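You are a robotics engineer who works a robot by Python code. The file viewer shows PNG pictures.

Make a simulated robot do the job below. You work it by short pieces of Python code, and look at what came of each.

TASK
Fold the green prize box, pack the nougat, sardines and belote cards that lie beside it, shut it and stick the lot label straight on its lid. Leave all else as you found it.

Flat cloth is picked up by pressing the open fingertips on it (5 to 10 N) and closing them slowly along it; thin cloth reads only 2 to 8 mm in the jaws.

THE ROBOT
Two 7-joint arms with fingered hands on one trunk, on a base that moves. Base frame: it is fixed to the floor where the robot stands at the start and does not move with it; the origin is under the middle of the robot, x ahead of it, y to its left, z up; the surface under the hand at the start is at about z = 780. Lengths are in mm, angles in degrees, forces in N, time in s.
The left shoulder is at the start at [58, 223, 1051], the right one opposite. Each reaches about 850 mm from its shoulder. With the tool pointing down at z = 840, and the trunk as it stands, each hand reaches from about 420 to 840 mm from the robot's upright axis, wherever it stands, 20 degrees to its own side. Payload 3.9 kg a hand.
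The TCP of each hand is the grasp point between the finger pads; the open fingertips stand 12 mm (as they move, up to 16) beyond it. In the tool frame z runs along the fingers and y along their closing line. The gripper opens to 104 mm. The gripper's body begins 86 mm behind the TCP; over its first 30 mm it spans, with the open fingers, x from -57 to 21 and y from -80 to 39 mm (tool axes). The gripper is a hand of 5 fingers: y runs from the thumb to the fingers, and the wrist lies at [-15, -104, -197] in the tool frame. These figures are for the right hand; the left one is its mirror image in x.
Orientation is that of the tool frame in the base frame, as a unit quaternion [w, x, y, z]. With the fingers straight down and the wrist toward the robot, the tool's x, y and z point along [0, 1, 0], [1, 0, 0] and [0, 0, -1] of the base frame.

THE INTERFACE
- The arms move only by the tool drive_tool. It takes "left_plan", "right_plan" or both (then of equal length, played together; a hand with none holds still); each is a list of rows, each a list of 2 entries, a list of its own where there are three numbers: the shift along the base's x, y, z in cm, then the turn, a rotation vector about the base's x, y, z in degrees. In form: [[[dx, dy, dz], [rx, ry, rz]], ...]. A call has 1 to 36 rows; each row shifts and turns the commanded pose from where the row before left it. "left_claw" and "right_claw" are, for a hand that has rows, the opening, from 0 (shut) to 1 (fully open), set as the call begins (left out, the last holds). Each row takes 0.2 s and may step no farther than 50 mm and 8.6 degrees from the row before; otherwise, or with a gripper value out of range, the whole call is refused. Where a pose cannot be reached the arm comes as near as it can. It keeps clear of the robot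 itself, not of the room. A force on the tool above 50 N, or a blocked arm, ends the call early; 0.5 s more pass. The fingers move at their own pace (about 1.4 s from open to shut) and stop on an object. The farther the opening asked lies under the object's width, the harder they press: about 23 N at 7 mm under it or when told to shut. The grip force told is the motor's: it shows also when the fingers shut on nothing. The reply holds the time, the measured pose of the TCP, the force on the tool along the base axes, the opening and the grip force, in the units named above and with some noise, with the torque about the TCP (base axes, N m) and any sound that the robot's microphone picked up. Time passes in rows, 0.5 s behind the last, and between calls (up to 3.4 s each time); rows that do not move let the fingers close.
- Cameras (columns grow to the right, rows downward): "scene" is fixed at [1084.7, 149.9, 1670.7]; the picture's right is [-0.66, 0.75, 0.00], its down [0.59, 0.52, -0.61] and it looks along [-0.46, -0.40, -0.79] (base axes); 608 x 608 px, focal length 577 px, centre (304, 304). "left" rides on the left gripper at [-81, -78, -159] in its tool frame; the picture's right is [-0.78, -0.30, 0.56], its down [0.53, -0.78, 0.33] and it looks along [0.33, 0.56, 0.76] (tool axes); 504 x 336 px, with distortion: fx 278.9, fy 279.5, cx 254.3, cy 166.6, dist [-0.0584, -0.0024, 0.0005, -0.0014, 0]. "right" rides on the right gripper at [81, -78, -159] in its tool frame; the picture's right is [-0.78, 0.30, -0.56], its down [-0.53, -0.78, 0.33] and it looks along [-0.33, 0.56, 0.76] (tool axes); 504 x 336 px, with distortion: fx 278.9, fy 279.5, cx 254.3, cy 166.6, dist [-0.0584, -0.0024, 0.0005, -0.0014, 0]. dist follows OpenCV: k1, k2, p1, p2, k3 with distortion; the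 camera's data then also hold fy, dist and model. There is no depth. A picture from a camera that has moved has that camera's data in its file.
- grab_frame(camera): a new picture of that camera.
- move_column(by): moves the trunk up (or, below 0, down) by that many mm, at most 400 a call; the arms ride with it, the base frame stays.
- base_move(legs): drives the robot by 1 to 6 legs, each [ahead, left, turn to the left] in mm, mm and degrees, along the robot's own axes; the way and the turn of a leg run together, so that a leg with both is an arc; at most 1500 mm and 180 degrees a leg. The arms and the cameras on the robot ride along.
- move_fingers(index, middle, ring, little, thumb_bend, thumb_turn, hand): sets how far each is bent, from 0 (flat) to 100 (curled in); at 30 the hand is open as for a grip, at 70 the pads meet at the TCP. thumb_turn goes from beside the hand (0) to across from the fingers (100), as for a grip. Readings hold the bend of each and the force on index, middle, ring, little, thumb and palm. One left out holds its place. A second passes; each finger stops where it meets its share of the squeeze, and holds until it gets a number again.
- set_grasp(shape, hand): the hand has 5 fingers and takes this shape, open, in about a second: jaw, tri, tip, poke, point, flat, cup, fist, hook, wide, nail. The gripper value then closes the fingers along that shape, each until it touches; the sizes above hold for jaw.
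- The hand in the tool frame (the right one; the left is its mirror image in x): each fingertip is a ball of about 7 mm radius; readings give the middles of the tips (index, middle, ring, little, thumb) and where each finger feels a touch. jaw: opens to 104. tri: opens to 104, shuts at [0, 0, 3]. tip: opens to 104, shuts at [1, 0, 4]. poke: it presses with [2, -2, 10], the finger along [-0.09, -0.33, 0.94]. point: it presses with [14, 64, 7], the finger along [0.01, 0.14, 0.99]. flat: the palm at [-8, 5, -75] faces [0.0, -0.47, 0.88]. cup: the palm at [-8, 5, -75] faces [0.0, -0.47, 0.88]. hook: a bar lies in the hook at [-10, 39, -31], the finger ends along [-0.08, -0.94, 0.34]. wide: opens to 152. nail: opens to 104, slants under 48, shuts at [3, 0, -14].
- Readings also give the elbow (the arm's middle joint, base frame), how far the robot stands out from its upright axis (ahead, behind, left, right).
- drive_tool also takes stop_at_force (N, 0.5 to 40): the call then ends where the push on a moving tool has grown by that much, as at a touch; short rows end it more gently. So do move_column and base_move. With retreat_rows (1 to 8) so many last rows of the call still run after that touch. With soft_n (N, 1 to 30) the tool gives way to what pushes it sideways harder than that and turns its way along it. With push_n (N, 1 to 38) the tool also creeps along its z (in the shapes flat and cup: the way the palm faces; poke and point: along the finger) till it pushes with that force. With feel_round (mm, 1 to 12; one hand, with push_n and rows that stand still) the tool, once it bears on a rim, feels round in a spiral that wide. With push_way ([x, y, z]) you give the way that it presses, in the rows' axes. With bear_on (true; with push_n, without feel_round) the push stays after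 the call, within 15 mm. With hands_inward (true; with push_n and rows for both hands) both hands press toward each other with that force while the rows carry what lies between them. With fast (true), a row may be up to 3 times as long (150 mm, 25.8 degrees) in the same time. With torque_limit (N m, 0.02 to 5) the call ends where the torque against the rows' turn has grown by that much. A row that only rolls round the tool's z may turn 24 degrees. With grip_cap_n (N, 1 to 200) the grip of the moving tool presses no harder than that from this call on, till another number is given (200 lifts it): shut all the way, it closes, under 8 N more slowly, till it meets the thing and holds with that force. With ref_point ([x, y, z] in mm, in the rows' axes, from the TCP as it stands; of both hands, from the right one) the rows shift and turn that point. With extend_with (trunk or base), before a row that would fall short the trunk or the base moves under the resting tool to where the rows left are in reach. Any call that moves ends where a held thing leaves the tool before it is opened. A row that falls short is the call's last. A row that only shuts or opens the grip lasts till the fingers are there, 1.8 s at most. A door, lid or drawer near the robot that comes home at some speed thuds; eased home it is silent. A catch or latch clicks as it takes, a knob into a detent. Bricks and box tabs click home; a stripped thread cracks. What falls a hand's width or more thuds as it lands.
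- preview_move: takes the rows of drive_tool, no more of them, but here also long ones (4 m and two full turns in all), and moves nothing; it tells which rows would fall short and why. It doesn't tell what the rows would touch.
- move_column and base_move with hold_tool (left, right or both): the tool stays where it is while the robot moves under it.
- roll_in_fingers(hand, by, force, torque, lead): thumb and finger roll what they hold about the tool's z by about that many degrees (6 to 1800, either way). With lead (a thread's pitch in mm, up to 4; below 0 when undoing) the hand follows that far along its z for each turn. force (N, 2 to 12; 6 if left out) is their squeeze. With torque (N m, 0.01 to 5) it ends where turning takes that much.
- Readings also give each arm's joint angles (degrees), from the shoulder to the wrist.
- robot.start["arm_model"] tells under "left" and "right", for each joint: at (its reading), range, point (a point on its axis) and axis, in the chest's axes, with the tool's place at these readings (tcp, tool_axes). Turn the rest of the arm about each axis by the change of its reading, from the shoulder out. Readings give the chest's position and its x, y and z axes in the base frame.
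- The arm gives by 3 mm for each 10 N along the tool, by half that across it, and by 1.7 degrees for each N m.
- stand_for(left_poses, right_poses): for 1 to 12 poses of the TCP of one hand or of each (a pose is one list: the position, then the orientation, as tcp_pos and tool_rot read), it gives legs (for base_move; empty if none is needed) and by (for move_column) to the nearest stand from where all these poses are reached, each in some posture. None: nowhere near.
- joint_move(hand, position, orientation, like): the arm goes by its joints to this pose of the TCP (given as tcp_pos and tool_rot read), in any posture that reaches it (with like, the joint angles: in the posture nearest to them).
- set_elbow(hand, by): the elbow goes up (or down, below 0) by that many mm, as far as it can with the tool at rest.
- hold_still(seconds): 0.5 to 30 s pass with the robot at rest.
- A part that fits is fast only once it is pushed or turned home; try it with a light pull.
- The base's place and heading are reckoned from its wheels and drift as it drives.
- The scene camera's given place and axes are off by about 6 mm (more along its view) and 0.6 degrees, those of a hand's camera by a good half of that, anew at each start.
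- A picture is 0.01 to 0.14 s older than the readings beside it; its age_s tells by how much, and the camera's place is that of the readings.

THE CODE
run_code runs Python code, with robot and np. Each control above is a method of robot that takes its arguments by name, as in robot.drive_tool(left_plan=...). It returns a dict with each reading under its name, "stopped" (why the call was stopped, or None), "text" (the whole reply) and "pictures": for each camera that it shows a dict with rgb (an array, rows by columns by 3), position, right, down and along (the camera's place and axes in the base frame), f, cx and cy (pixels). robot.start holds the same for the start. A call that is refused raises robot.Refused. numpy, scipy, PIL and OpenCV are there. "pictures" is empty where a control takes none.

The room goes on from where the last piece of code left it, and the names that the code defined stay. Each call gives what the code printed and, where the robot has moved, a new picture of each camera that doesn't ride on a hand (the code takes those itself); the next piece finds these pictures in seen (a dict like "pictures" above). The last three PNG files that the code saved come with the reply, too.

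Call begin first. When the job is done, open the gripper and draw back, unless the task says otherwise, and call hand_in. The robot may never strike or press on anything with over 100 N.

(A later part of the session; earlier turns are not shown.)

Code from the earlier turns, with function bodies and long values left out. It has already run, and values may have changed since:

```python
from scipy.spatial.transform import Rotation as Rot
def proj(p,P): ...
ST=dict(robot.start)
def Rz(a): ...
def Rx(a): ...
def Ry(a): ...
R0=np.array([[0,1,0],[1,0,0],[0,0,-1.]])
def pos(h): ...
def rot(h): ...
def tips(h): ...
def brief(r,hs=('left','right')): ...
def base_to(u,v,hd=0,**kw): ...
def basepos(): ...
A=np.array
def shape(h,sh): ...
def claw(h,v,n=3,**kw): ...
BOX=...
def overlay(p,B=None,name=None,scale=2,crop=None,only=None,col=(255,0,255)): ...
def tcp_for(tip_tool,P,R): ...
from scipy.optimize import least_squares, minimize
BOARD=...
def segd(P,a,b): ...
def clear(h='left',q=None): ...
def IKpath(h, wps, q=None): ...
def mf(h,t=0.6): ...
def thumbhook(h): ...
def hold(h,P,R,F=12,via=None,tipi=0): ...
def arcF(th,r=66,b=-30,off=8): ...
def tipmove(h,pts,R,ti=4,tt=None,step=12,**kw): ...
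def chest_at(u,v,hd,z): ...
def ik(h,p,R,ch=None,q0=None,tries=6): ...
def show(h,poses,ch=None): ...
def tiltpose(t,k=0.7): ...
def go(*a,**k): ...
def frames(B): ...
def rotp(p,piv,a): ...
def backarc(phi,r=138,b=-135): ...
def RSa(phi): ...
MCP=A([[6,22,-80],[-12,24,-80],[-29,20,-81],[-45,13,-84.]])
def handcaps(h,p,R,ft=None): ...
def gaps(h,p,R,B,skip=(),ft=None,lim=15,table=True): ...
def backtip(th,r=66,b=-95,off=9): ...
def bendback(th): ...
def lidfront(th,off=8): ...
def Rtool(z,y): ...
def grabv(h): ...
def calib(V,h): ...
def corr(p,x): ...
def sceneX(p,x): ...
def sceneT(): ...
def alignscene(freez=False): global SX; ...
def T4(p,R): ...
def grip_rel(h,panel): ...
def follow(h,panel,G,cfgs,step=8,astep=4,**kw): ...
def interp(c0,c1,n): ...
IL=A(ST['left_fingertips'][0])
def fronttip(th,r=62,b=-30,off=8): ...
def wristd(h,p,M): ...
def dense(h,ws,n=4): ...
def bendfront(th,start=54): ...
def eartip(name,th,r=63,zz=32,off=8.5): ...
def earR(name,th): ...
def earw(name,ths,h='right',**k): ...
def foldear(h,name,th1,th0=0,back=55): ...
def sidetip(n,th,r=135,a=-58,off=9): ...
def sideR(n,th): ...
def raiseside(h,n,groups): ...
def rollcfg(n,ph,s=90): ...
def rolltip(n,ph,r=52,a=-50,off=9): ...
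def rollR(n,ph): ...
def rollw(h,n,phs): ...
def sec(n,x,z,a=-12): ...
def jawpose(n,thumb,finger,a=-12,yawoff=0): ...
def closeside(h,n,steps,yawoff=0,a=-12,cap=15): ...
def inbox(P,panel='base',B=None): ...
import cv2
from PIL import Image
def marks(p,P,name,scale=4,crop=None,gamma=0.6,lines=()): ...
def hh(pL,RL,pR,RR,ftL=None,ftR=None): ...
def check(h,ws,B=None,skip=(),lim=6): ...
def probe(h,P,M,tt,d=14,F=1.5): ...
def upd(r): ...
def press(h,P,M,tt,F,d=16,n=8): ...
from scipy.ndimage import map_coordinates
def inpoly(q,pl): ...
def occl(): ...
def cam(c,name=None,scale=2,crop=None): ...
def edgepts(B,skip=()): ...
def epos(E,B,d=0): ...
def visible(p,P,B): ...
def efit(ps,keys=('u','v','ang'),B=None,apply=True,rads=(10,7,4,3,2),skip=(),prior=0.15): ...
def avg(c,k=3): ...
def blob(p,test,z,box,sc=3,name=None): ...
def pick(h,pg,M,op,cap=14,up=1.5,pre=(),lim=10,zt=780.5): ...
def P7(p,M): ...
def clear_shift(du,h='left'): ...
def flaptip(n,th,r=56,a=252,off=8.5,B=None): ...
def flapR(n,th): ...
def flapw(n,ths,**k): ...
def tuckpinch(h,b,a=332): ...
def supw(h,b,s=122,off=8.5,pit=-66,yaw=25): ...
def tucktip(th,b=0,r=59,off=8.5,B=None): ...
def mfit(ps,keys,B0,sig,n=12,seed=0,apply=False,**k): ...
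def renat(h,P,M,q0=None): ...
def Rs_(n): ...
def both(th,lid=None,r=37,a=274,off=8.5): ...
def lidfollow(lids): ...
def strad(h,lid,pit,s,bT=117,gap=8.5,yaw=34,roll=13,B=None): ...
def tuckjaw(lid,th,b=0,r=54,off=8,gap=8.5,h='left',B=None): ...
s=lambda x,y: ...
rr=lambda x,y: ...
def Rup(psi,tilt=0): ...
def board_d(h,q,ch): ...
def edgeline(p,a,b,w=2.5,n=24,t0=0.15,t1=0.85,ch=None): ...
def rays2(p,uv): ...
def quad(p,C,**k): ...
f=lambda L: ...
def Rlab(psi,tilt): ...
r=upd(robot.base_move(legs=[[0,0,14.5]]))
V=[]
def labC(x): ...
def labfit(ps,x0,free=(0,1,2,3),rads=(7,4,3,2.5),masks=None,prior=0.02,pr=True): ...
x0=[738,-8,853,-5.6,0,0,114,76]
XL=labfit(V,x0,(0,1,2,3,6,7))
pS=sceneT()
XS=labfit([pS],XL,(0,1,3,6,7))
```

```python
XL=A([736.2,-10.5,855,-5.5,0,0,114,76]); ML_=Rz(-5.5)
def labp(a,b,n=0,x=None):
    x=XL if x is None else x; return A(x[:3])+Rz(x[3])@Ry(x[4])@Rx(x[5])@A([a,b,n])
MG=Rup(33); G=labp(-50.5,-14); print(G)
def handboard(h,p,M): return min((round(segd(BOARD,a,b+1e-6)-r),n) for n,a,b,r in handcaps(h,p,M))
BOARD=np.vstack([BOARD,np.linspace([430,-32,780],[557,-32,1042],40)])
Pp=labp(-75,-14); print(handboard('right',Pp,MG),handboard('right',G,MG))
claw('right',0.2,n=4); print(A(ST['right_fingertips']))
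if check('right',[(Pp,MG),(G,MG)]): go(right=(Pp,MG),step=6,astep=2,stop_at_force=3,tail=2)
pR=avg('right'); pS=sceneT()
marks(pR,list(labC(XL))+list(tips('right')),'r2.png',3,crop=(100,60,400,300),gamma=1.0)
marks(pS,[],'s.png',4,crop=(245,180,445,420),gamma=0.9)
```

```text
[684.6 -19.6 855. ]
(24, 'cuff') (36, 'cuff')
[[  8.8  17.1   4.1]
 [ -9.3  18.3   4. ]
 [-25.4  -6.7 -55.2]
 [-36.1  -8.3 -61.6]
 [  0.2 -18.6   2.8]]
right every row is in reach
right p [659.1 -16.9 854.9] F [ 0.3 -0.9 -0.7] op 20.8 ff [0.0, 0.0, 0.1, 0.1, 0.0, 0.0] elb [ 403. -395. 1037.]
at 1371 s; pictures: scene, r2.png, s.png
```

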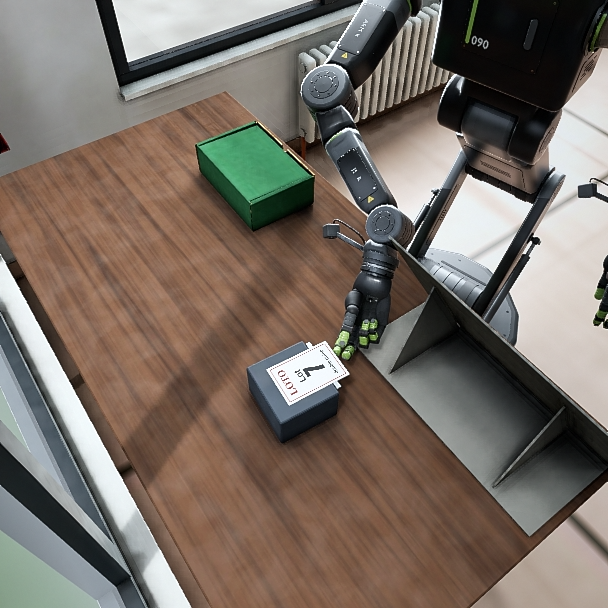

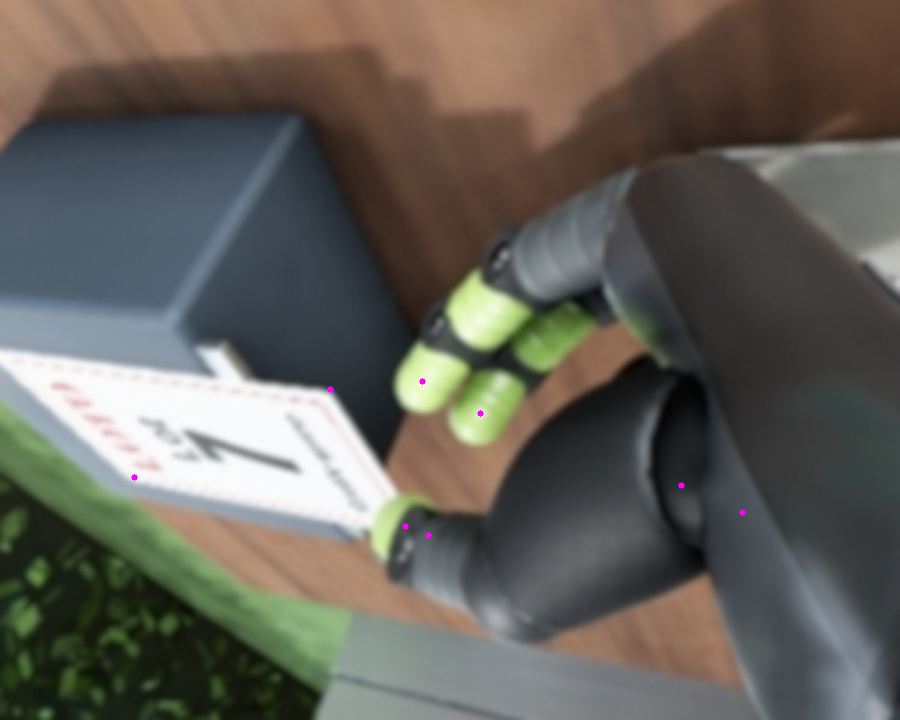

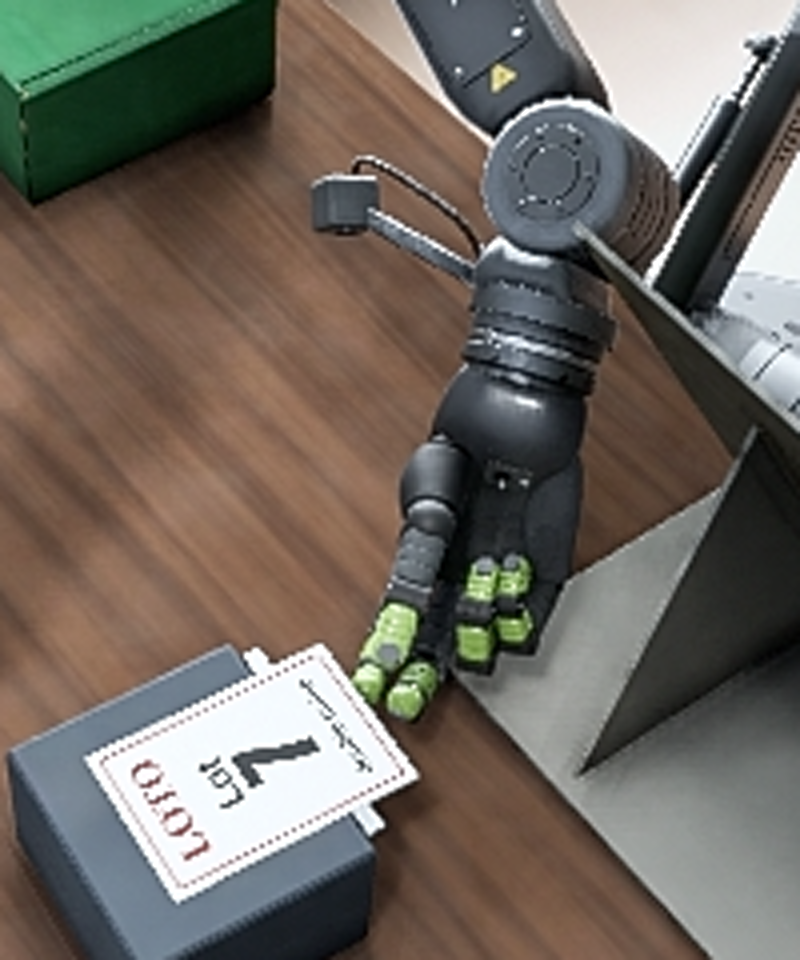

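```python
r=go(right=(G,MG),step=2.5,stop_at_force=2,tail=2)
pR=avg('right'); pS=sceneT()
print([ (ML_.T@(t-XL[:3])).round(1) for t in tips('right')[[0,1,4]]])
labfit([pR],XL,(0,1,3))
marks(pR,list(labC(XL))+list(tips('right')),'r2.png',4,crop=(130,100,330,280),gamma=1.0)
marks(pS,[],'s.png',8,crop=(285,300,395,410),gamma=0.9)
```

```text
right p [684.8 -20.4 855.1] F [-0.4  0.2 -0.1] op 20.8 ff [0.0, 0.1, 0.0, 0.1, 0.0, 0.0] elb [ 406. -391. 1044.]
[array([-41.3, -19.2, -17.1]), array([-52.6,  -5. , -18.2]), array([-47.7, -13.5,  18.6])]
label [736.9  -9.9 855.   -5.7   0.    0.  114.   76. ] n [52] med 0.48
at 1375 s; pictures: scene, r2.png, s.png
```

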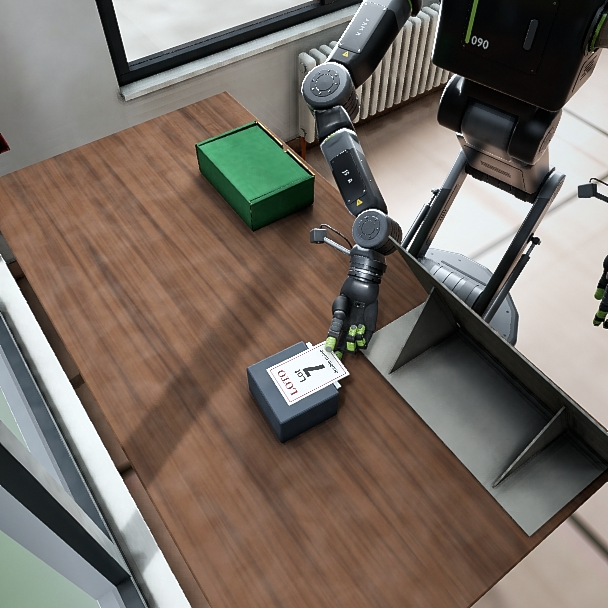

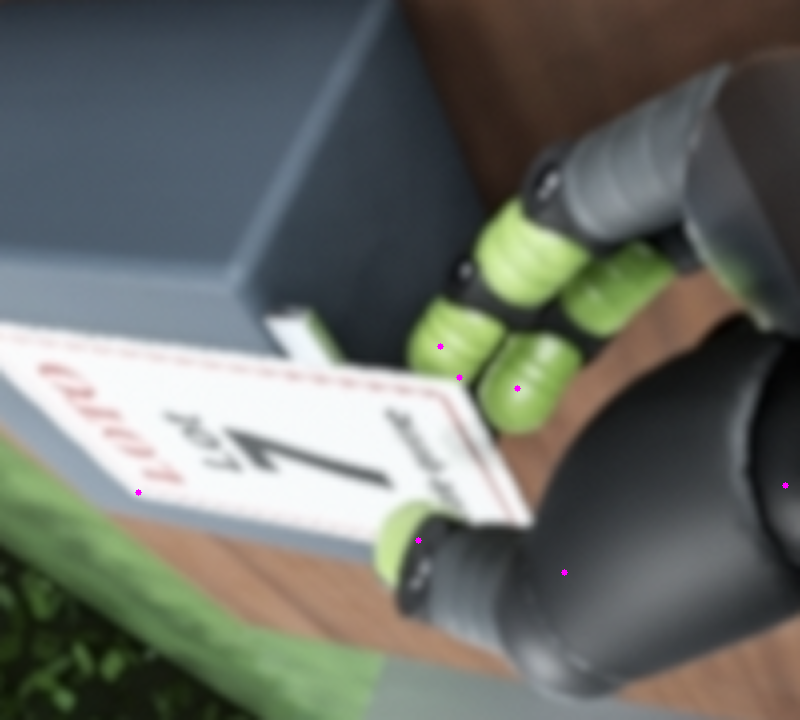

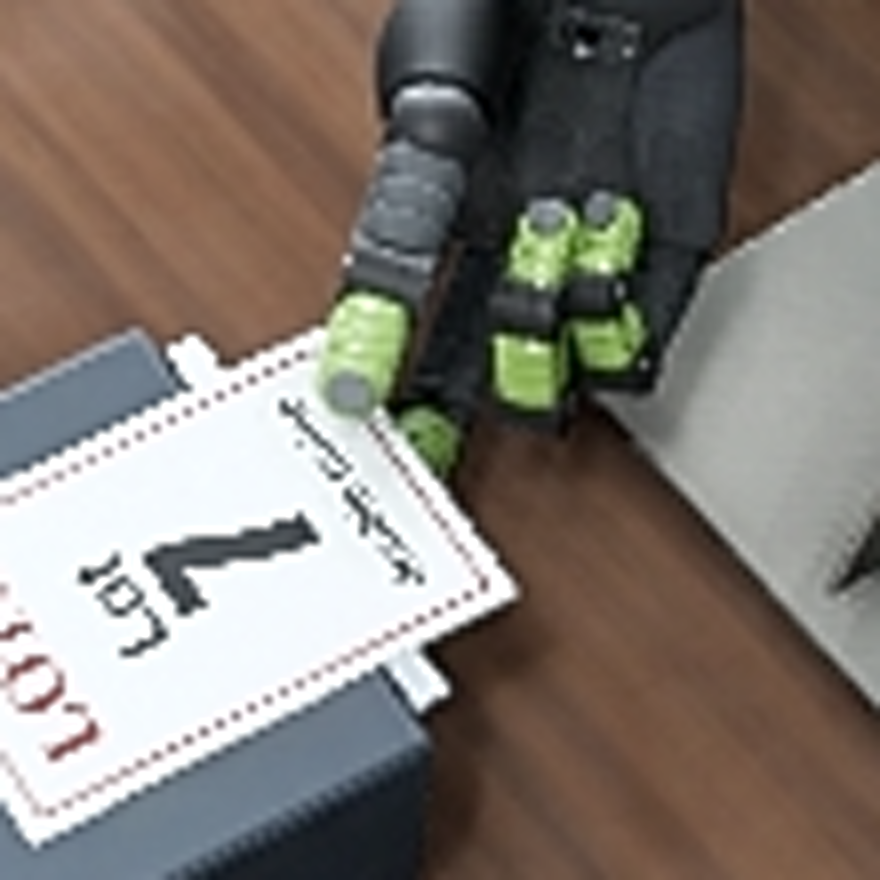

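```python
r=claw('right',0.08,n=5,grip_cap_n=7); brief(r,['right']); print(A(ST['right_fingertips'])[[0,1,4]])
r=claw('right',0.0,n=8,grip_cap_n=7); brief(r,['right']); print(A(ST['right_fingertips'])[[0,1,4]]); print(r['text'][:1500])
pR=avg('right'); pS=sceneT(); print(mf('right'))
labfit([pR],XL,(0,1,3)); labfit([pS],XS,(0,1,3))
marks(pR,list(labC(XL))+list(tips('right')),'r2.png',4,crop=(100,100,330,280),gamma=1.0)
marks(pS,[],'s.png',7,crop=(255,300,395,420),gamma=0.9)
```

```text
right p [685.  -20.5 855. ] F [-0.   0.1 -0.4] op 8.7 ff [0.1, 0.0, 0.1, 0.0, 0.0, 0.1] elb [ 406. -391. 1044.]
[[  8.6  11.2   4. ]
 [ -9.4  10.9   3.5]
 [ -0.4 -12.2   3.4]]
right p [685.  -20.5 855. ] F [-0.1 -0.3  0.9] op 0.0 ff [2.6, 2.7, 0.0, 0.0, 5.4, 0.0] elb [ 406. -391. 1044.]
  >> right_touch: [[8.5, 0.9, 3.7], [-7.8, 1.9, 3.0], -, -, [0.1, -0.3, 2.6]]
[[ 9.2  6.   4.3]
 [-8.2  6.5  3.2]
 [ 0.3 -5.9  2.6]]
time_s: 1379.0
left_tcp_pos: [272.7, 130.8, 859.0]
left_tool_rot: [0.05, 0.56, 0.823, 0.073]
left_wrist_force: [-0.4, -0.1, -0.5]
left_mean force: [-0.01, -0.14, -0.12]
left_wrist_torque: [-0.01, 0.01, -0.02]
left_opening: 60.0
left_grip_force: 0.0
left_shape: jaw
left_bend: [47.0, 47.0, 47.0, 47.0, 47.0, 100.0]
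left_finger forces: [0.1, 0.0, 0.2, 0.0, 0.0, 0.0]
left_fingertips: [[-5.6, 37.1, 4.4], [11.1, 36.7, 3.3], [27.2, 38.1, 0.3], [42.0, 40.4, -11.6], [-0.1, -37.8, 2.8]]
left_joint angles: [58.1, 96.7, -104.7, 140.9, -4.2, -58.9, 105.1]
left_elbow: [-24.4, 282.9, 1205.5]
right_tcp_pos: [661.9, -177.5, 855.0]
right_tool_rot: [0.58, -0.574, 0.409, -0.408]
right_wrist_force: [-0.2, -0.3, 0.9]
right_mean force: [-0.15, -0.12, -0.01]
right_wrist_torque: [-0.01, 0.0, 0.0]
right_opening: 0.0
right_grip_force: 7.3
right_shape: tri
right_bend: [70.0, 70.0, 100.0, 100.0, 70.0, 100.0]
right_finger forces: [2.6, 2.7, 0.0, 0.0, 5.4, 0.0]
right_fingertips: [[9.2, 6.0, 4.3], [-8.2, 6.5, 3.2], [-24.4, -5.0, -65.4], [-36.6, -7.4, -70.5], [0.3, -5.9, 2.6]]
right_touch: [[8.5, 0.9, 3.7], [-7.8, 1.9, 3.0], -, -, [0.1, -0.3, 2.6]]
right_joint angles: [63.4, 2.2, -88.5, 57.1, 15.3, -41.5, -111.0]
right_elbow: [304.8, -473.8, 1043.6]
right joints allow a turn about the tool's z of: [110.0, -60.0]
trunk travel left (down, up): [-312.0, 79.0]
robot x, y, heading: [-7.4, -266.7, 1.8]
stands out: [688.0, 360.0, 622.0, 281.0]
chest position: [-30.0, -263.6, 1198.1]
chest axes: [[0.9993, 0.0277, -0.
[ 0.4 -0.4  0.1]
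label [749.   -8.  855.   -4.6   0.    0.  114.   76. ] n [46] med 0.99
label [732.6  -6.3 856.6  -6.3   0.    0.  113.6  76.3] n [60] med 0.24
at 1381 s; pictures: scene, r2.png, s.png
```

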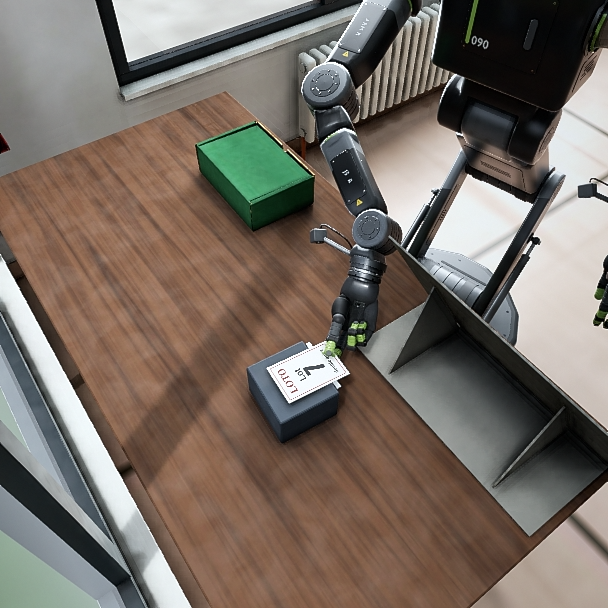

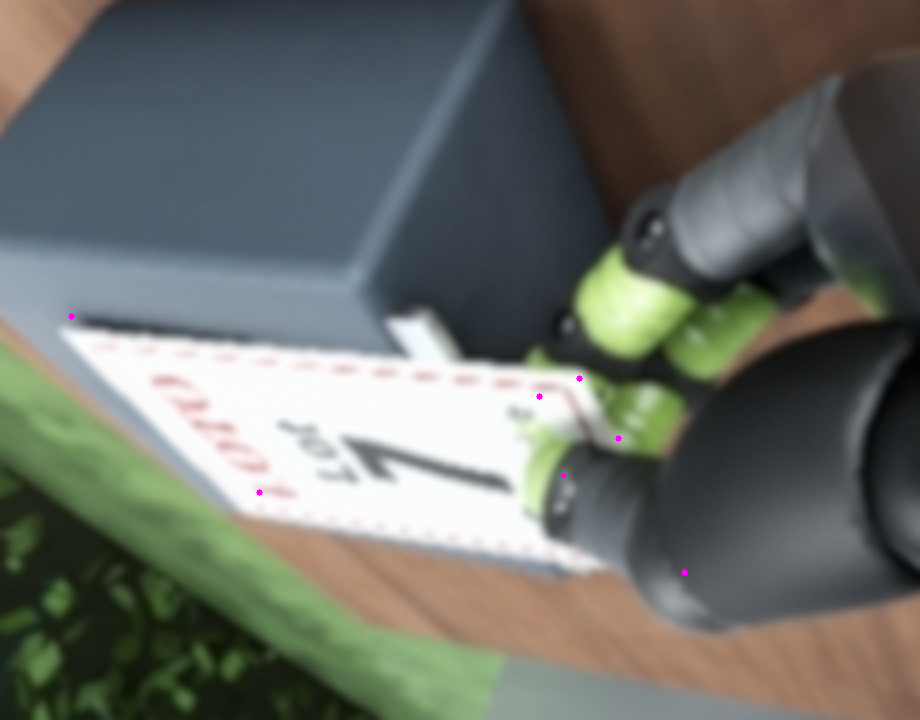

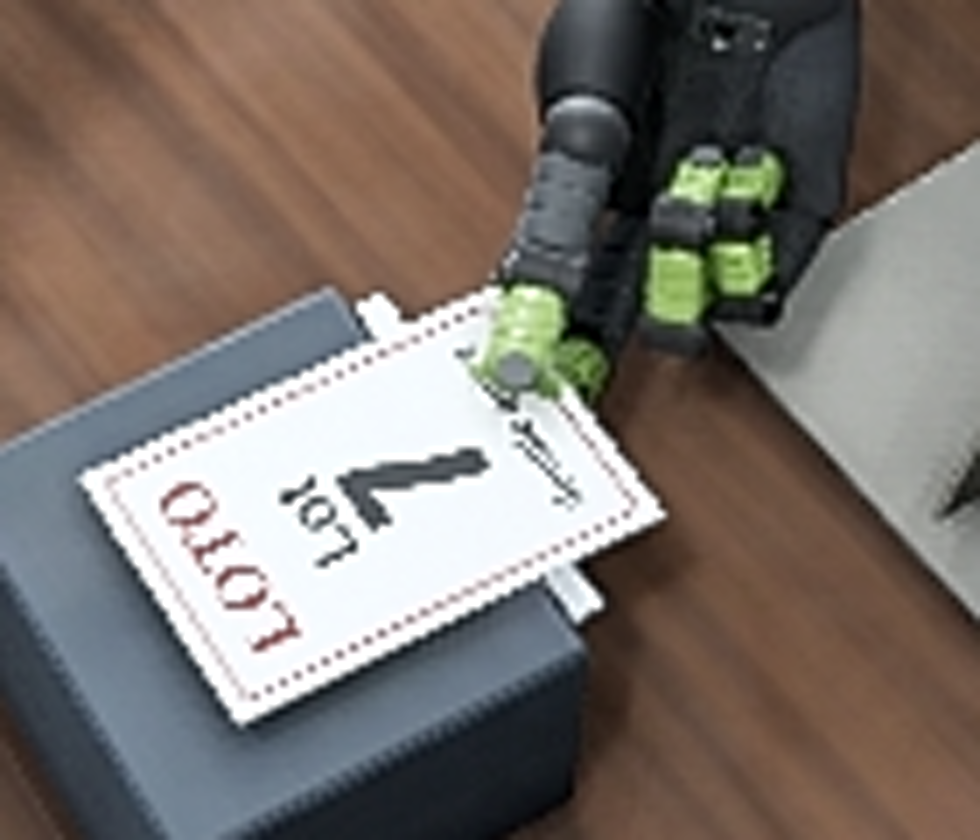

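```python
r=go(right=(pos('right')+A([-3,-8,15]),MG),step=3,stop_at_force=3,tail=1)
r=go(right=(pos('right')+A([0,-30,25]),Rup(38)),step=6,astep=1.5,tail=2)
pR=avg('right'); pS=sceneT(); print(mf('right'))
marks(pR,[],'r2.png',4,crop=(100,100,330,280),gamma=1.0)
marks(pS,[],'s.png',6,crop=(245,270,395,420),gamma=0.9)
```

```text
right p [679.8 -28.1 870.1] F [-0.   0.9  0.2] op 0.0 ff [2.6, 2.7, 0.1, 0.0, 5.4, 0.0] elb [ 417. -404. 1049.]
  >> right_touch: [[9.1, 1.0, 3.4], [-7.7, 1.4, 2.6], -, -, [0.5, -0.3, 2.9]]
right p [681.6 -58.7 894.9] F [0.7 0.1 0.8] op 0.0 ff [2.7, 2.9, 0.0, 0.0, 5.5, 0.0] elb [ 429. -450. 1065.]
  >> right_touch: [[8.4, 1.2, 2.5], [-8.6, -0.1, 3.3], -, -, [-0.4, 0.0, 2.5]]
[-0.1  0.2 -0.1]
at 1386 s; pictures: scene, r2.png, s.png
```

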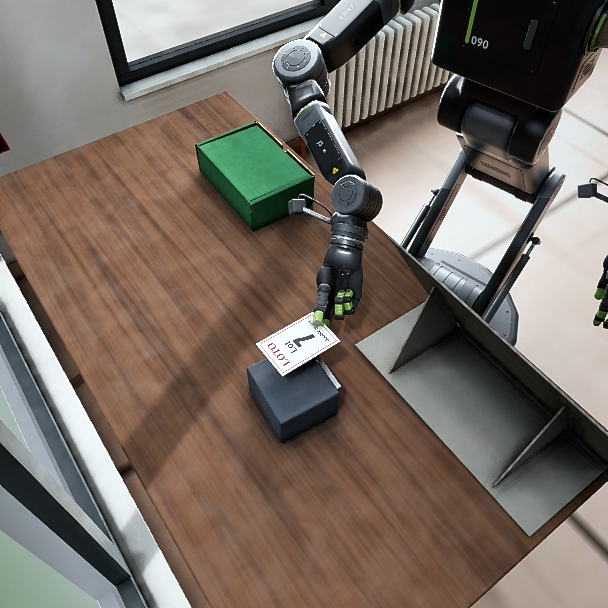

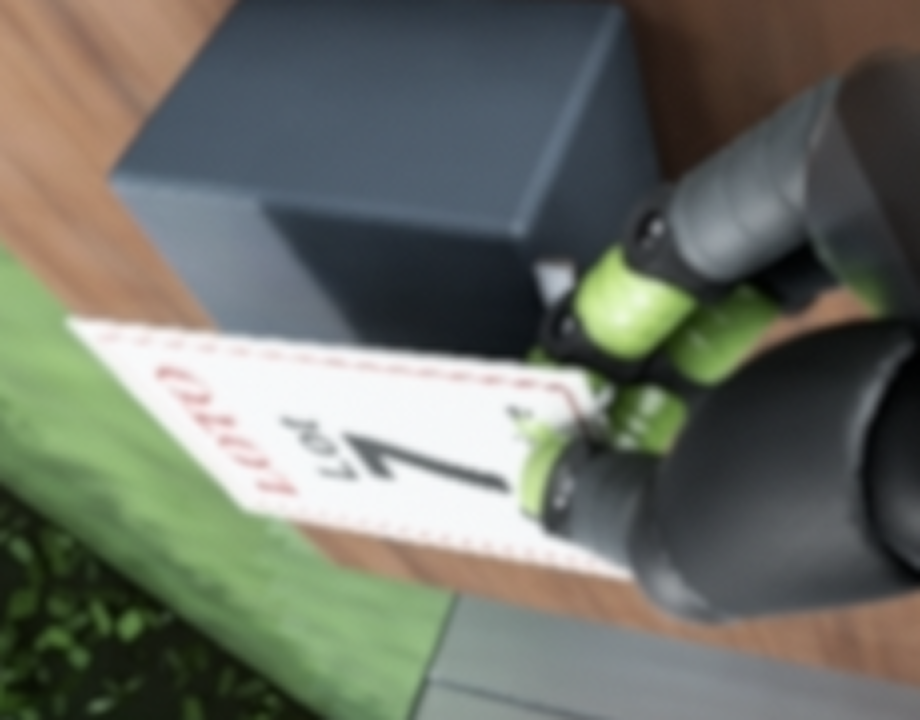

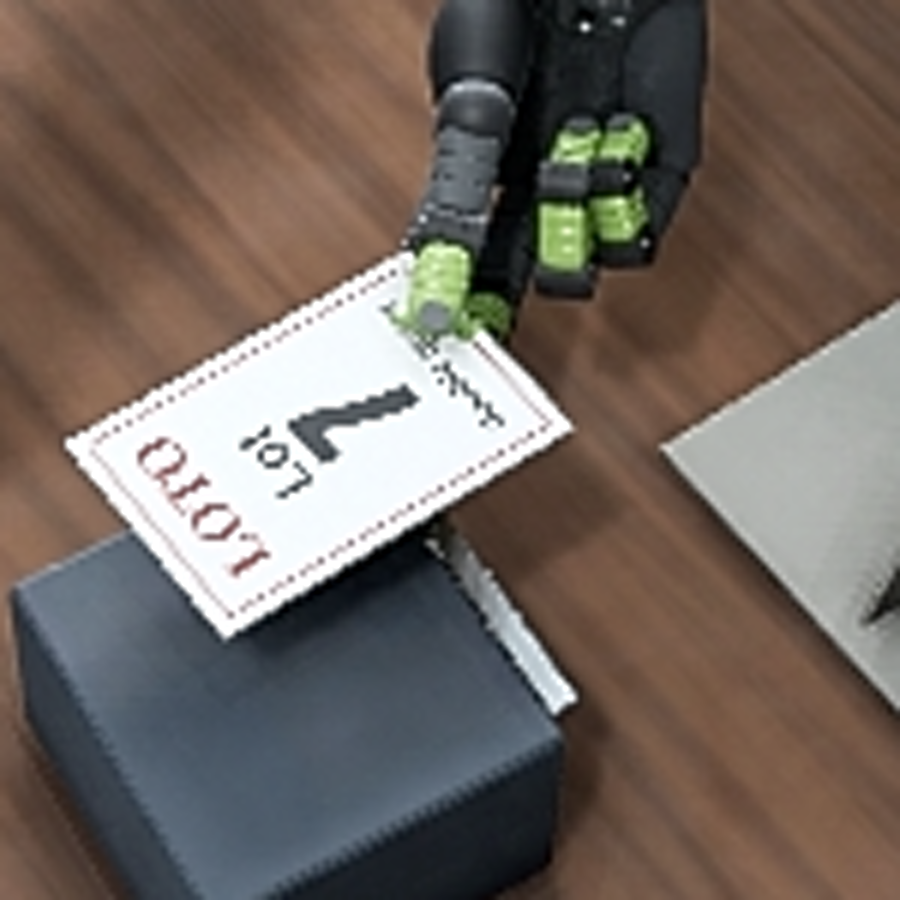

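```python
w=[(A([660,-130,940.]),Rup(42)),(A([610,-210,990.]),Rup(48))]
if check('right',w):
    go(right=w,step=15,astep=2,tail=1)
    base_to(-15,-575,15)
    r=upd(robot.base_move(legs=[[0,0,-14]])); brief(r); print(basepos())
pR=cam('right','r.png'); print(ST['right_joint angles'])
```

```text
right every row is in reach
right p [ 609.1 -210.1  991.5] F [ 0.3 -0.4  0.1] op 0.0 ff [2.7, 2.8, 0.1, 0.1, 5.6, 0.1] elb [ 402. -642. 1139.]
  >> right_touch: [[8.9, 0.8, 2.8], [-8.9, 0.5, 3.1], -, -, [0.0, -0.9, 2.5]]
left p [ 161.9 -125.5  859.5] F [-0.   0.1  0.4] op 60.0 ff [0.0, 0.1, 0.0, 0.0, 0.0, 0.0] elb [-160.  -43. 1205.]
right p [ 536.8 -525.4  990.2] F [-0.1 -0.1  0.7] op 0.0 ff [2.7, 2.7, 0.1, 0.0, 5.5, 0.0] elb [ 329. -954. 1136.]
  >> right_touch: [[8.7, 1.3, 3.0], [-9.8, 0.7, 2.7], -, -, [0.0, 0.1, 3.8]]
(array([ -19. , -574.7]), 14.6)
left p [ 265.5 -181.7  859.4] F [ 0.3 -0.  -0.4] op 60.0 ff [0.0, 0.0, 0.1, 0.1, 0.0, 0.0] elb [ -31.  -25. 1205.]
right p [ 531.9 -658.8  991.7] F [0.2 0.6 0.1] op 0.0 ff [2.7, 2.8, 0.0, 0.0, 5.5, 0.0] elb [  228. -1025.  1137.]
  >> right_touch: [[8.4, 0.9, 3.0], [-9.3, -0.5, 3.3], -, -, [-0.1, -0.2, 3.5]]
(array([ -18.8, -571.8]), 0.8)
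[76.2, 48.9, -90.8, 114.6, 35.1, -43.1, -126.2]
at 1394 s; pictures: scene, r.png
```

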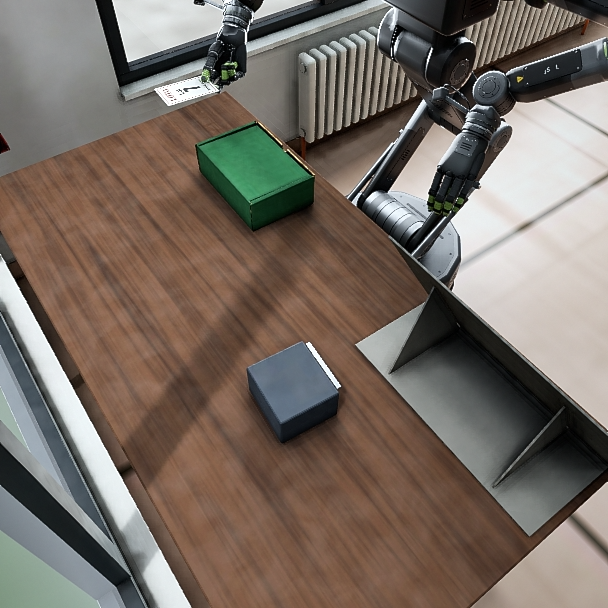

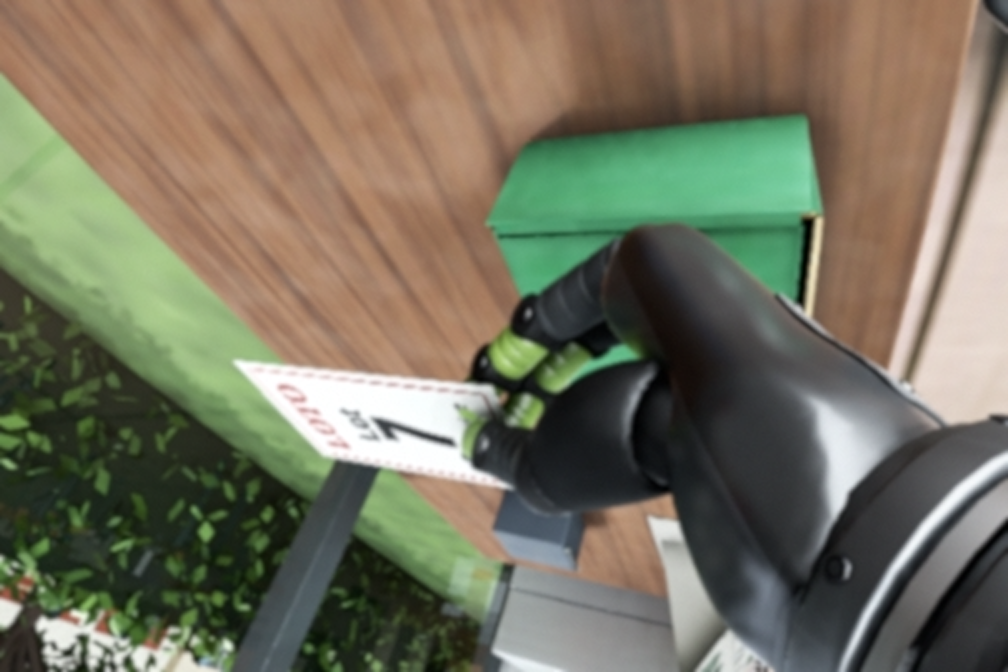

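```python
shape('left','point'); ftL=A(ST['left_fingertips']); print(ftL, IL)
MLp=Rz(-45)@Ry(-5)@R0
PLh=tcp_for(ftL[0],A([590,-490,960.]),MLp)
wl=[(A([330,-210,920.]),Rz(5)@Ry(-15)@R0),(A([470,-330,965.]),Rz(-25)@Ry(-15)@R0),(PLh,MLp)]
wr=[(A([465,-556,950.]),Ry(10)@Rup(37.5))]
print([wristd('left',*w) for w in wl], hh(PLh,MLp,*wr[0]))
IKpath('left',wl); IKpath('right',wr)
print(check('left',wl),check('right',wr))
```

```text
[[-13.7  63.8  -1.1]
 [  9.   -6.4 -54.2]
 [ 25.4 -10.2 -56.8]
 [ 37.7 -11.4 -61.7]
 [-18.   32.9 -26.5]] [-13.5  62.8  -0.3]
[257, 365, 491] (112, 'th_b', 'th_b')
left q [ 64.  96. -94. 139.  10. -47.  85.] err 0 elbow [ -28.  -19. 1201.] board 233
left q [ 78.  69. -87. 117.  52. -37.  38.] err 0 elbow [ 120.  -46. 1165.] board 293
left q [ 85.  41. -90.  85.  86. -43.  -1.] err 0 elbow [ 249. -144. 1166.] board 305
right q [  73.   35.  -92.  117.   36.  -54. -118.] err 0 elbow [ 269. -961. 1110.] board 526
left every row is in reach
right every row is in reach
True True
at 1395 s; pictures: scene
```

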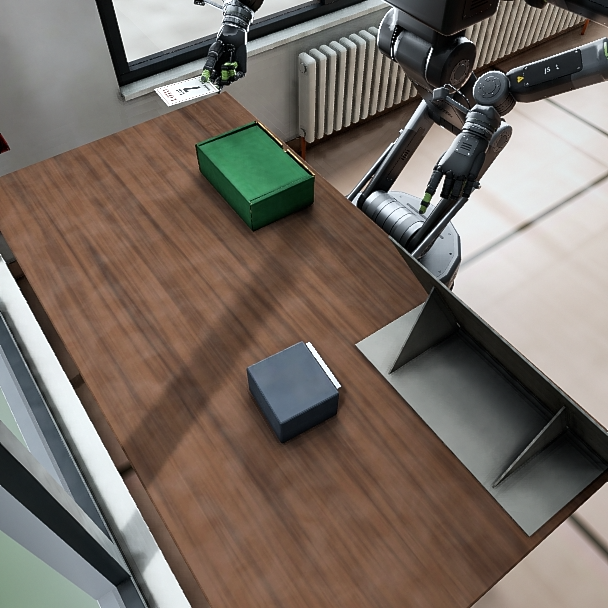

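```python
go(right=wr,step=15,astep=2,tail=1)
PLh=tcp_for(ftL[0],A([590,-490,990.]),MLp); wl[-1]=(PLh,MLp); wl[1]=(A([470,-330,985.]),wl[1][1])
go(left=wl,step=35,tail=2)
pS=sceneT(); pL=avg('left'); pR=avg('right')
overlay(pL,None,'l.png',2,only=['lid','front','back','sL','sR']); overlay(pR,None,'r.png',2,only=['lid','front','back','sL','sR'])
```

```text
right p [ 466.  -555.8  948.5] F [-0.6  1.4 -0.4] op 0.0 ff [2.7, 2.9, 0.0, 0.0, 5.6, 0.0] elb [ 272. -964. 1107.]
  >> right_touch: [[8.7, 1.3, 2.5], [-8.5, 0.0, 3.7], -, -, [-0.2, -0.2, 3.4]]
left p [ 557.  -435.9  985. ] F [ 0.8 -1.1  0. ] op 96.0 ff [0.1, 0.0, 0.1, 0.0, 0.0, 0.1] elb [ 248. -145. 1176.]
  >> right_touch: [[9.3, 0.5, 2.8], [-8.3, 0.0, 3.5], -, -, [0.1, -0.2, 3.4]]
at 1404 s; pictures: scene, l.png, r.png
```

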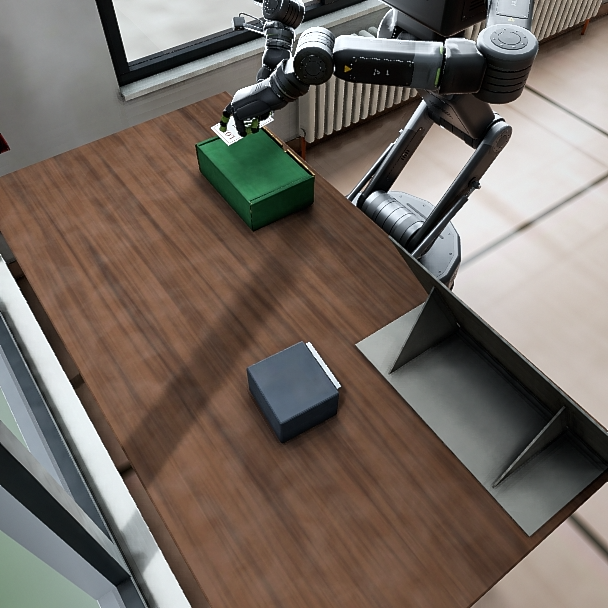

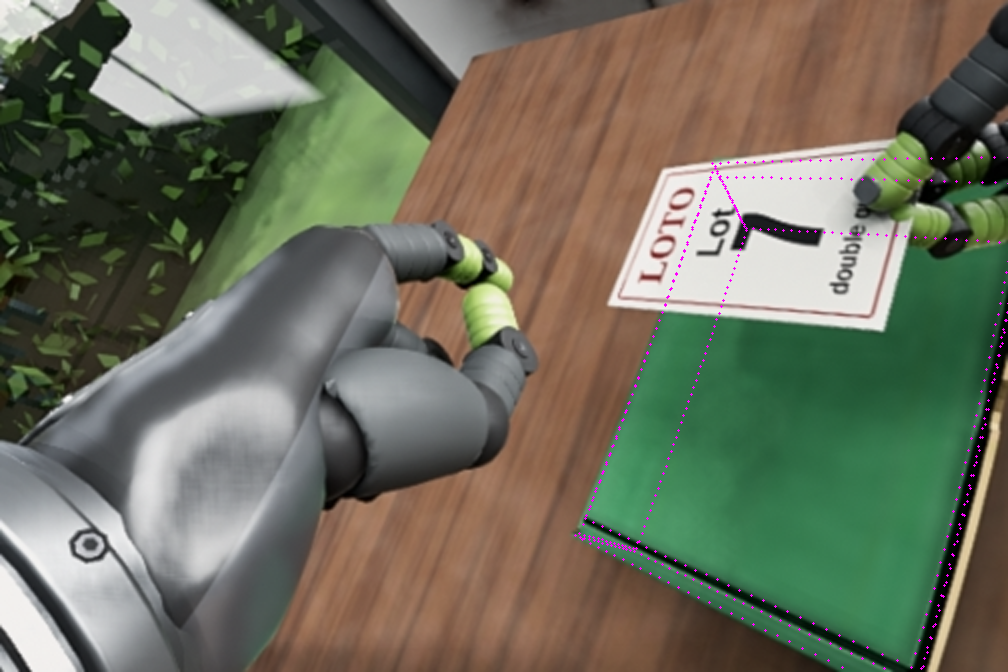

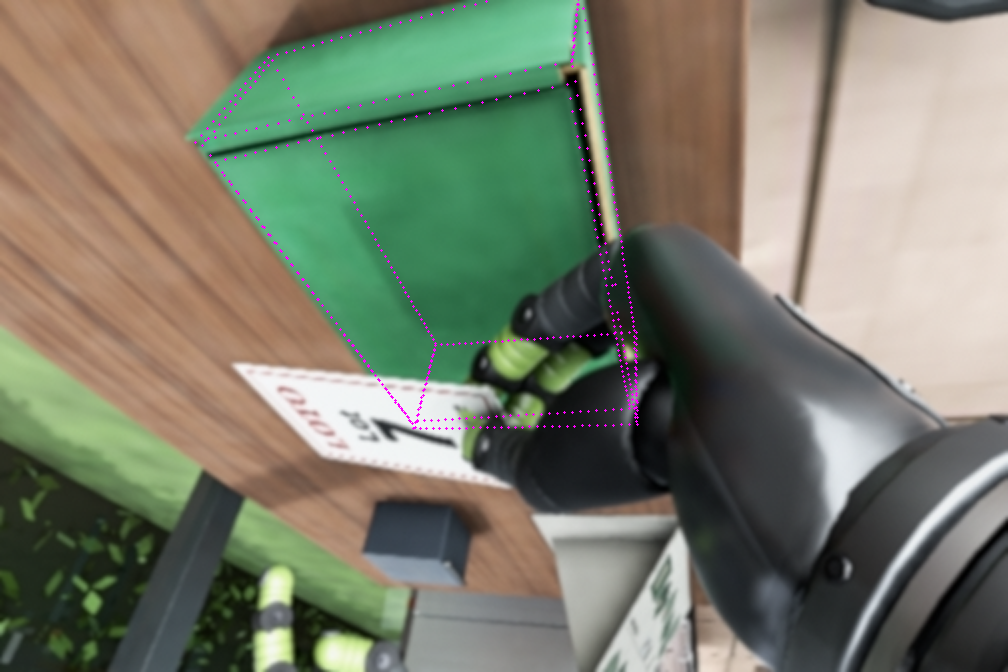

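```python
def x_from(c,M,L=114,W=76):
    y,p,r=Rot.from_matrix(M).as_euler('ZYX',degrees=True); return A([*c,y,p,r,L,W])
def M_of(x): return Rz(x[3])@Ry(x[4])@Rx(x[5])
cT=MG.T@(XL[:3]-A([685,-20.5,855])); MT=MG.T@M_of(XL)
def lab_now(): return x_from(pos('right')+rot('right')@cT,rot('right')@MT,*LW)
LW=(114,76)
x0=lab_now(); print(x0.round(1))
def nohand(P,uv): return np.linalg.norm(P-pos('right'),axis=1)>22
xa=labfit([pL,pR],x0,(0,1,2,3,4,5),rads=(10,7,4,3,2.5),masks=[nohand,nohand])
xb=labfit([pL,pR],xa,(0,1,2,3,4,5,6,7),masks=[nohand,nohand])
xc=labfit([pL],xa,(0,1,2,3,4,5),masks=[nohand])
Bn=efit([pL,pR],('u','v','ang','lid'),apply=False); efit([pL],('u','v','ang'),B=Bn,apply=False); efit([pR],('u','v','ang'),B=Bn,apply=False)
marks(pL,list(labC(xb))+list(tips('right')[[0,1,4]]),'l.png',4,crop=(280,50,504,200),gamma=1.0)
marks(pR,list(labC(xb))+list(tips('left')[[0]]),'r.png',4,crop=(100,150,330,330),gamma=1.0)
```

```text
[ 516.4 -542.6  938.4   -1.1   10.    -0.2  114.    76. ]
label [ 516.7 -542.8  941.4   -1.1    7.7    2.3  114.    76. ] n [54, 46] med 0.4
label [ 516.7 -542.8  941.4   -1.     8.     2.4  114.1   76.9] n [54, 46] med 0.14
label [ 516.6 -542.7  941.3   -1.1    8.3    1.4  114.    76. ] n [54] med 0.04
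efit {'u': 509.3, 'v': -520.1, 'ang': -1.3, 'lid': 88.8} n [321, 229] med 0.31
efit {'u': 505.6, 'v': -520.2, 'ang': -3.4} n [218] med 0.38
efit {'u': 516.9, 'v': -518.8, 'ang': -5.4} n [267] med 0.3
at 1404 s; pictures: l.png, r.png
```

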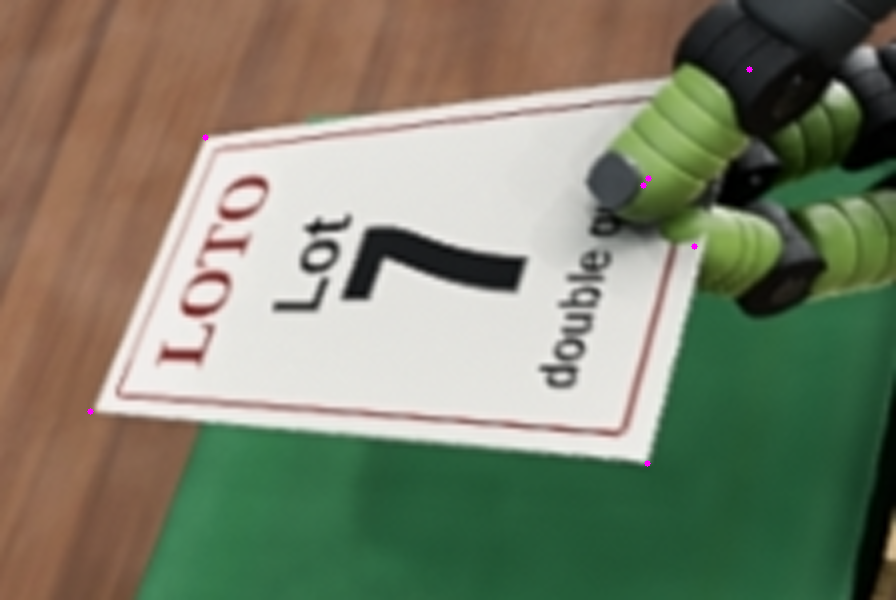

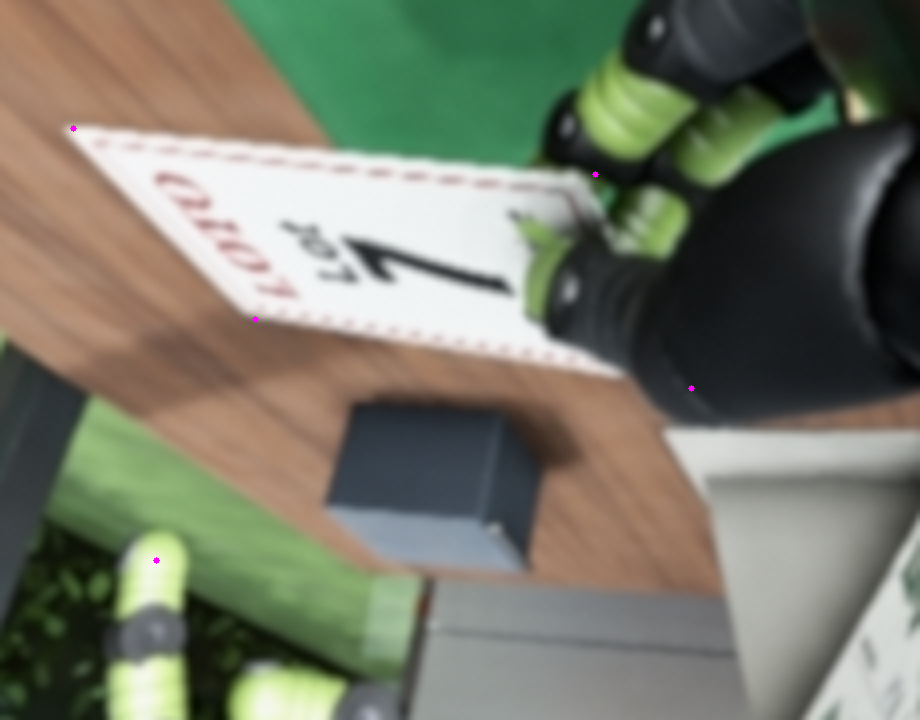

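```python
cT=rot('right').T@(A([516.65,-542.75,941.35])-pos('right')); MT=rot('right').T@M_of([0,0,0,-1.1,8.15,1.9])
def orth(p,z=858,u0=400,u1=620,v0=-670,v1=-370,sc=2):
    U,Vv=np.meshgrid(np.arange(u1,u0,-1/sc),np.arange(v1,v0,-1/sc),indexing='ij'); uv=proj(p,np.c_[U.ravel(),Vv.ravel(),np.full(U.size,z)])
    return cv2.remap(p['rgb'],uv[:,0].reshape(U.shape).astype(np.float32),uv[:,1].reshape(U.shape).astype(np.float32),cv2.INTER_CUBIC)
im=np.hstack([orth(pL),orth(pR)]).copy()
for k in (0,600):
    for u in range(420,620,20): cv2.line(im,(k,(620-u)*2),(k+8,(620-u)*2),(255,0,255),1); cv2.putText(im,str(u),(k+9,(620-u)*2+4),0,0.35,(255,255,0))
    for v in range(-660,-370,20): cv2.line(im,(k+(-370-v)*2,0),(k+(-370-v)*2,8),(255,0,255),1); cv2.putText(im,str(v),(k+(-370-v)*2-14,18),0,0.3,(255,255,0))
Image.fromarray(im).save('o.png')
```

```text
at 1404 s; pictures: o.png
```

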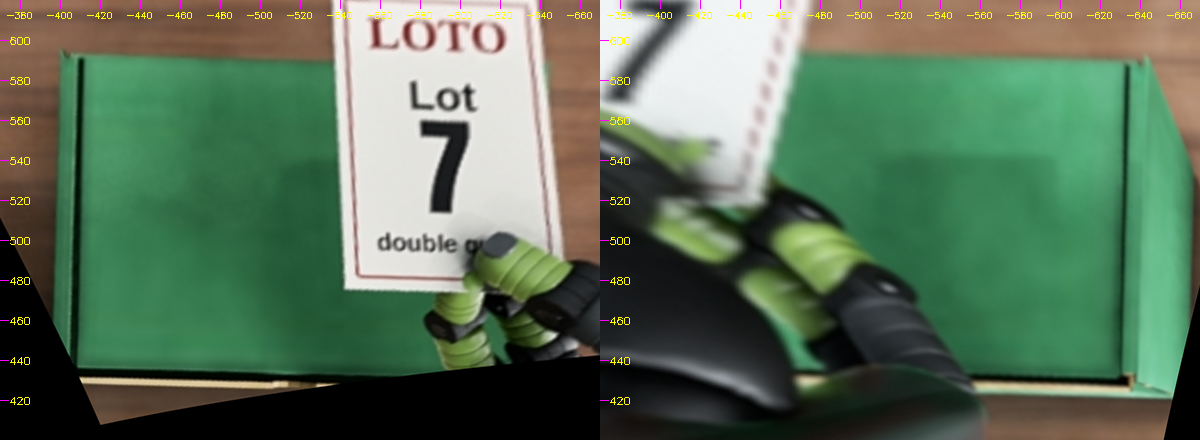

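```python
BOX.update(c=[510.5,-521.0],ang=-1.05,lid=91,front=88.5)
TC=A([510.8,-540.6]); YAW=-1.05; ZL=859.3
FE=np.r_[TC+(Rz(YAW)@A([57,0,0]))[:2],ZL]
def place(t,dz=0,fe=None):
    fe=FE if fe is None else fe
    Ml=Rz(YAW)@Ry(t); c=fe+A([0,0,dz])-Ml@A([57,0,0]); M=Ml@MT.T
    return c-M@cT,M
for t in (12,14,16,18,20,22,24):
    p_,M_=place(t); print(t,p_.round(1),gaps('right',p_,M_,BOX,lim=15,skip=('tuck','fL','fR','eFR','eFL','r2R','r2L')))
print(MCP)
```

```text
12 [ 462.9 -554.5  880.7] [('front', 'f1b', -7), ('lid', 'f0a', -3)]
14 [ 463.7 -554.5  884.3] [('front', 'f1b', -3), ('lid', 'f0a', 1)]
16 [ 464.6 -554.5  887.9] [('front', 'f1a', 0), ('lid', 'f0a', 6)]
18 [ 465.7 -554.5  891.5] [('front', 'f1a', 4), ('lid', 'f1a', 10)]
20 [ 466.9 -554.6  895.1] [('front', 'f1a', 9), ('lid', 'f1a', 14)]
22 [ 468.2 -554.6  898.5] [('front', 'f1a', 13)]
24 [ 469.6 -554.6  902. ] []
[[  6.  22. -80.]
 [-12.  24. -80.]
 [-29.  20. -81.]
 [-45.  13. -84.]]
at 1404 s; pictures: none, as the robot has not moved
```

```python
w=[place(20,40),place(20,8)]
if check('right',w): go(right=w,step=6,astep=1.5,stop_at_force=3,tail=2)
PLh=tcp_for(ftL[0],A([575,-520,935.]),MLp); print(hh(PLh,MLp,pos('right'),rot('right')))
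if check('left',[(PLh,MLp)]): go(left=(PLh,MLp),step=15,tail=2)
pL=avg('left',5); pR=avg('right',5)
x0=lab_now(); print(x0.round(1), 'want', x_from(FE+A([0,0,8])-Rz(YAW)@Ry(20)@A([57,0,0]),Rz(YAW)@Ry(20)).round(1))
xa=labfit([pL,pR],x0,(0,1,2,3,4,5),masks=[nohand,nohand]); xc=labfit([pL],xa,(0,1,2,3,4,5),masks=[nohand])
def orth2(ps,name,z=858):
    im=np.hstack([orth(p,z) for p in ps]).copy()
    for k in range(0,600*len(ps),600):
        for u in range(420,620,20): cv2.line(im,(k,(620-u)*2),(k+8,(620-u)*2),(255,0,255),1); cv2.putText(im,str(u),(k+9,(620-u)*2+4),0,0.35,(255,255,0))
        for v in range(-660,-370,20): cv2.line(im,(k+(-370-v)*2,0),(k+(-370-v)*2,8),(255,0,255),1); cv2.putText(im,str(v),(k+(-370-v)*2-14,18),0,0.3,(255,255,0))
    Image.fromarray(im).save(name)
orth2([pL,pR],'o.png'); marks(pL,list(labC(xa)),'l.png',2,gamma=0.9); marks(pR,list(labC(xa)),'r.png',2,gamma=0.9)
```

```text
right every row is in reach
right p [ 465.5 -554.4  904.9] F [ 0.3 -0.9  0.1] op 0.0 ff [3.1, 2.7, 0.0, 0.0, 5.6, 0.0] elb [ 281. -952. 1109.]
  >> right_touch: [[8.6, -0.8, 3.2], [-9.2, 0.5, 3.7], -, -, [-0.4, 0.4, 2.7]]
(88, 'th_b', 'th_b')
left every row is in reach
left p [ 538.9 -466.1  927.1] F [ 0.2 -0.1 -0.6] op 96.0 ff [0.0, 0.0, 0.0, 0.1, 0.0, 0.0] elb [ 251. -152. 1143.]
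  >> right_touch: [[8.4, -0.1, 3.7], [-8.5, 0.5, 3.2], -, -, [-0.6, 0.3, 3.0]]
[ 513.  -540.4  888.8   -1.3   20.    -0.2  114.    76. ] want [ 514.2 -540.7  886.8   -1.1   20.     0.   114.    76. ]
label [ 510.9 -540.8  889.4   -1.8   19.3   -0.3  114.    76. ] n [52, 45] med 0.19
label [ 511.4 -541.3  888.    -1.7   19.5   -1.4  114.    76. ] n [53] med 0.04
at 1414 s; pictures: scene, o.png, l.png, r.png
```

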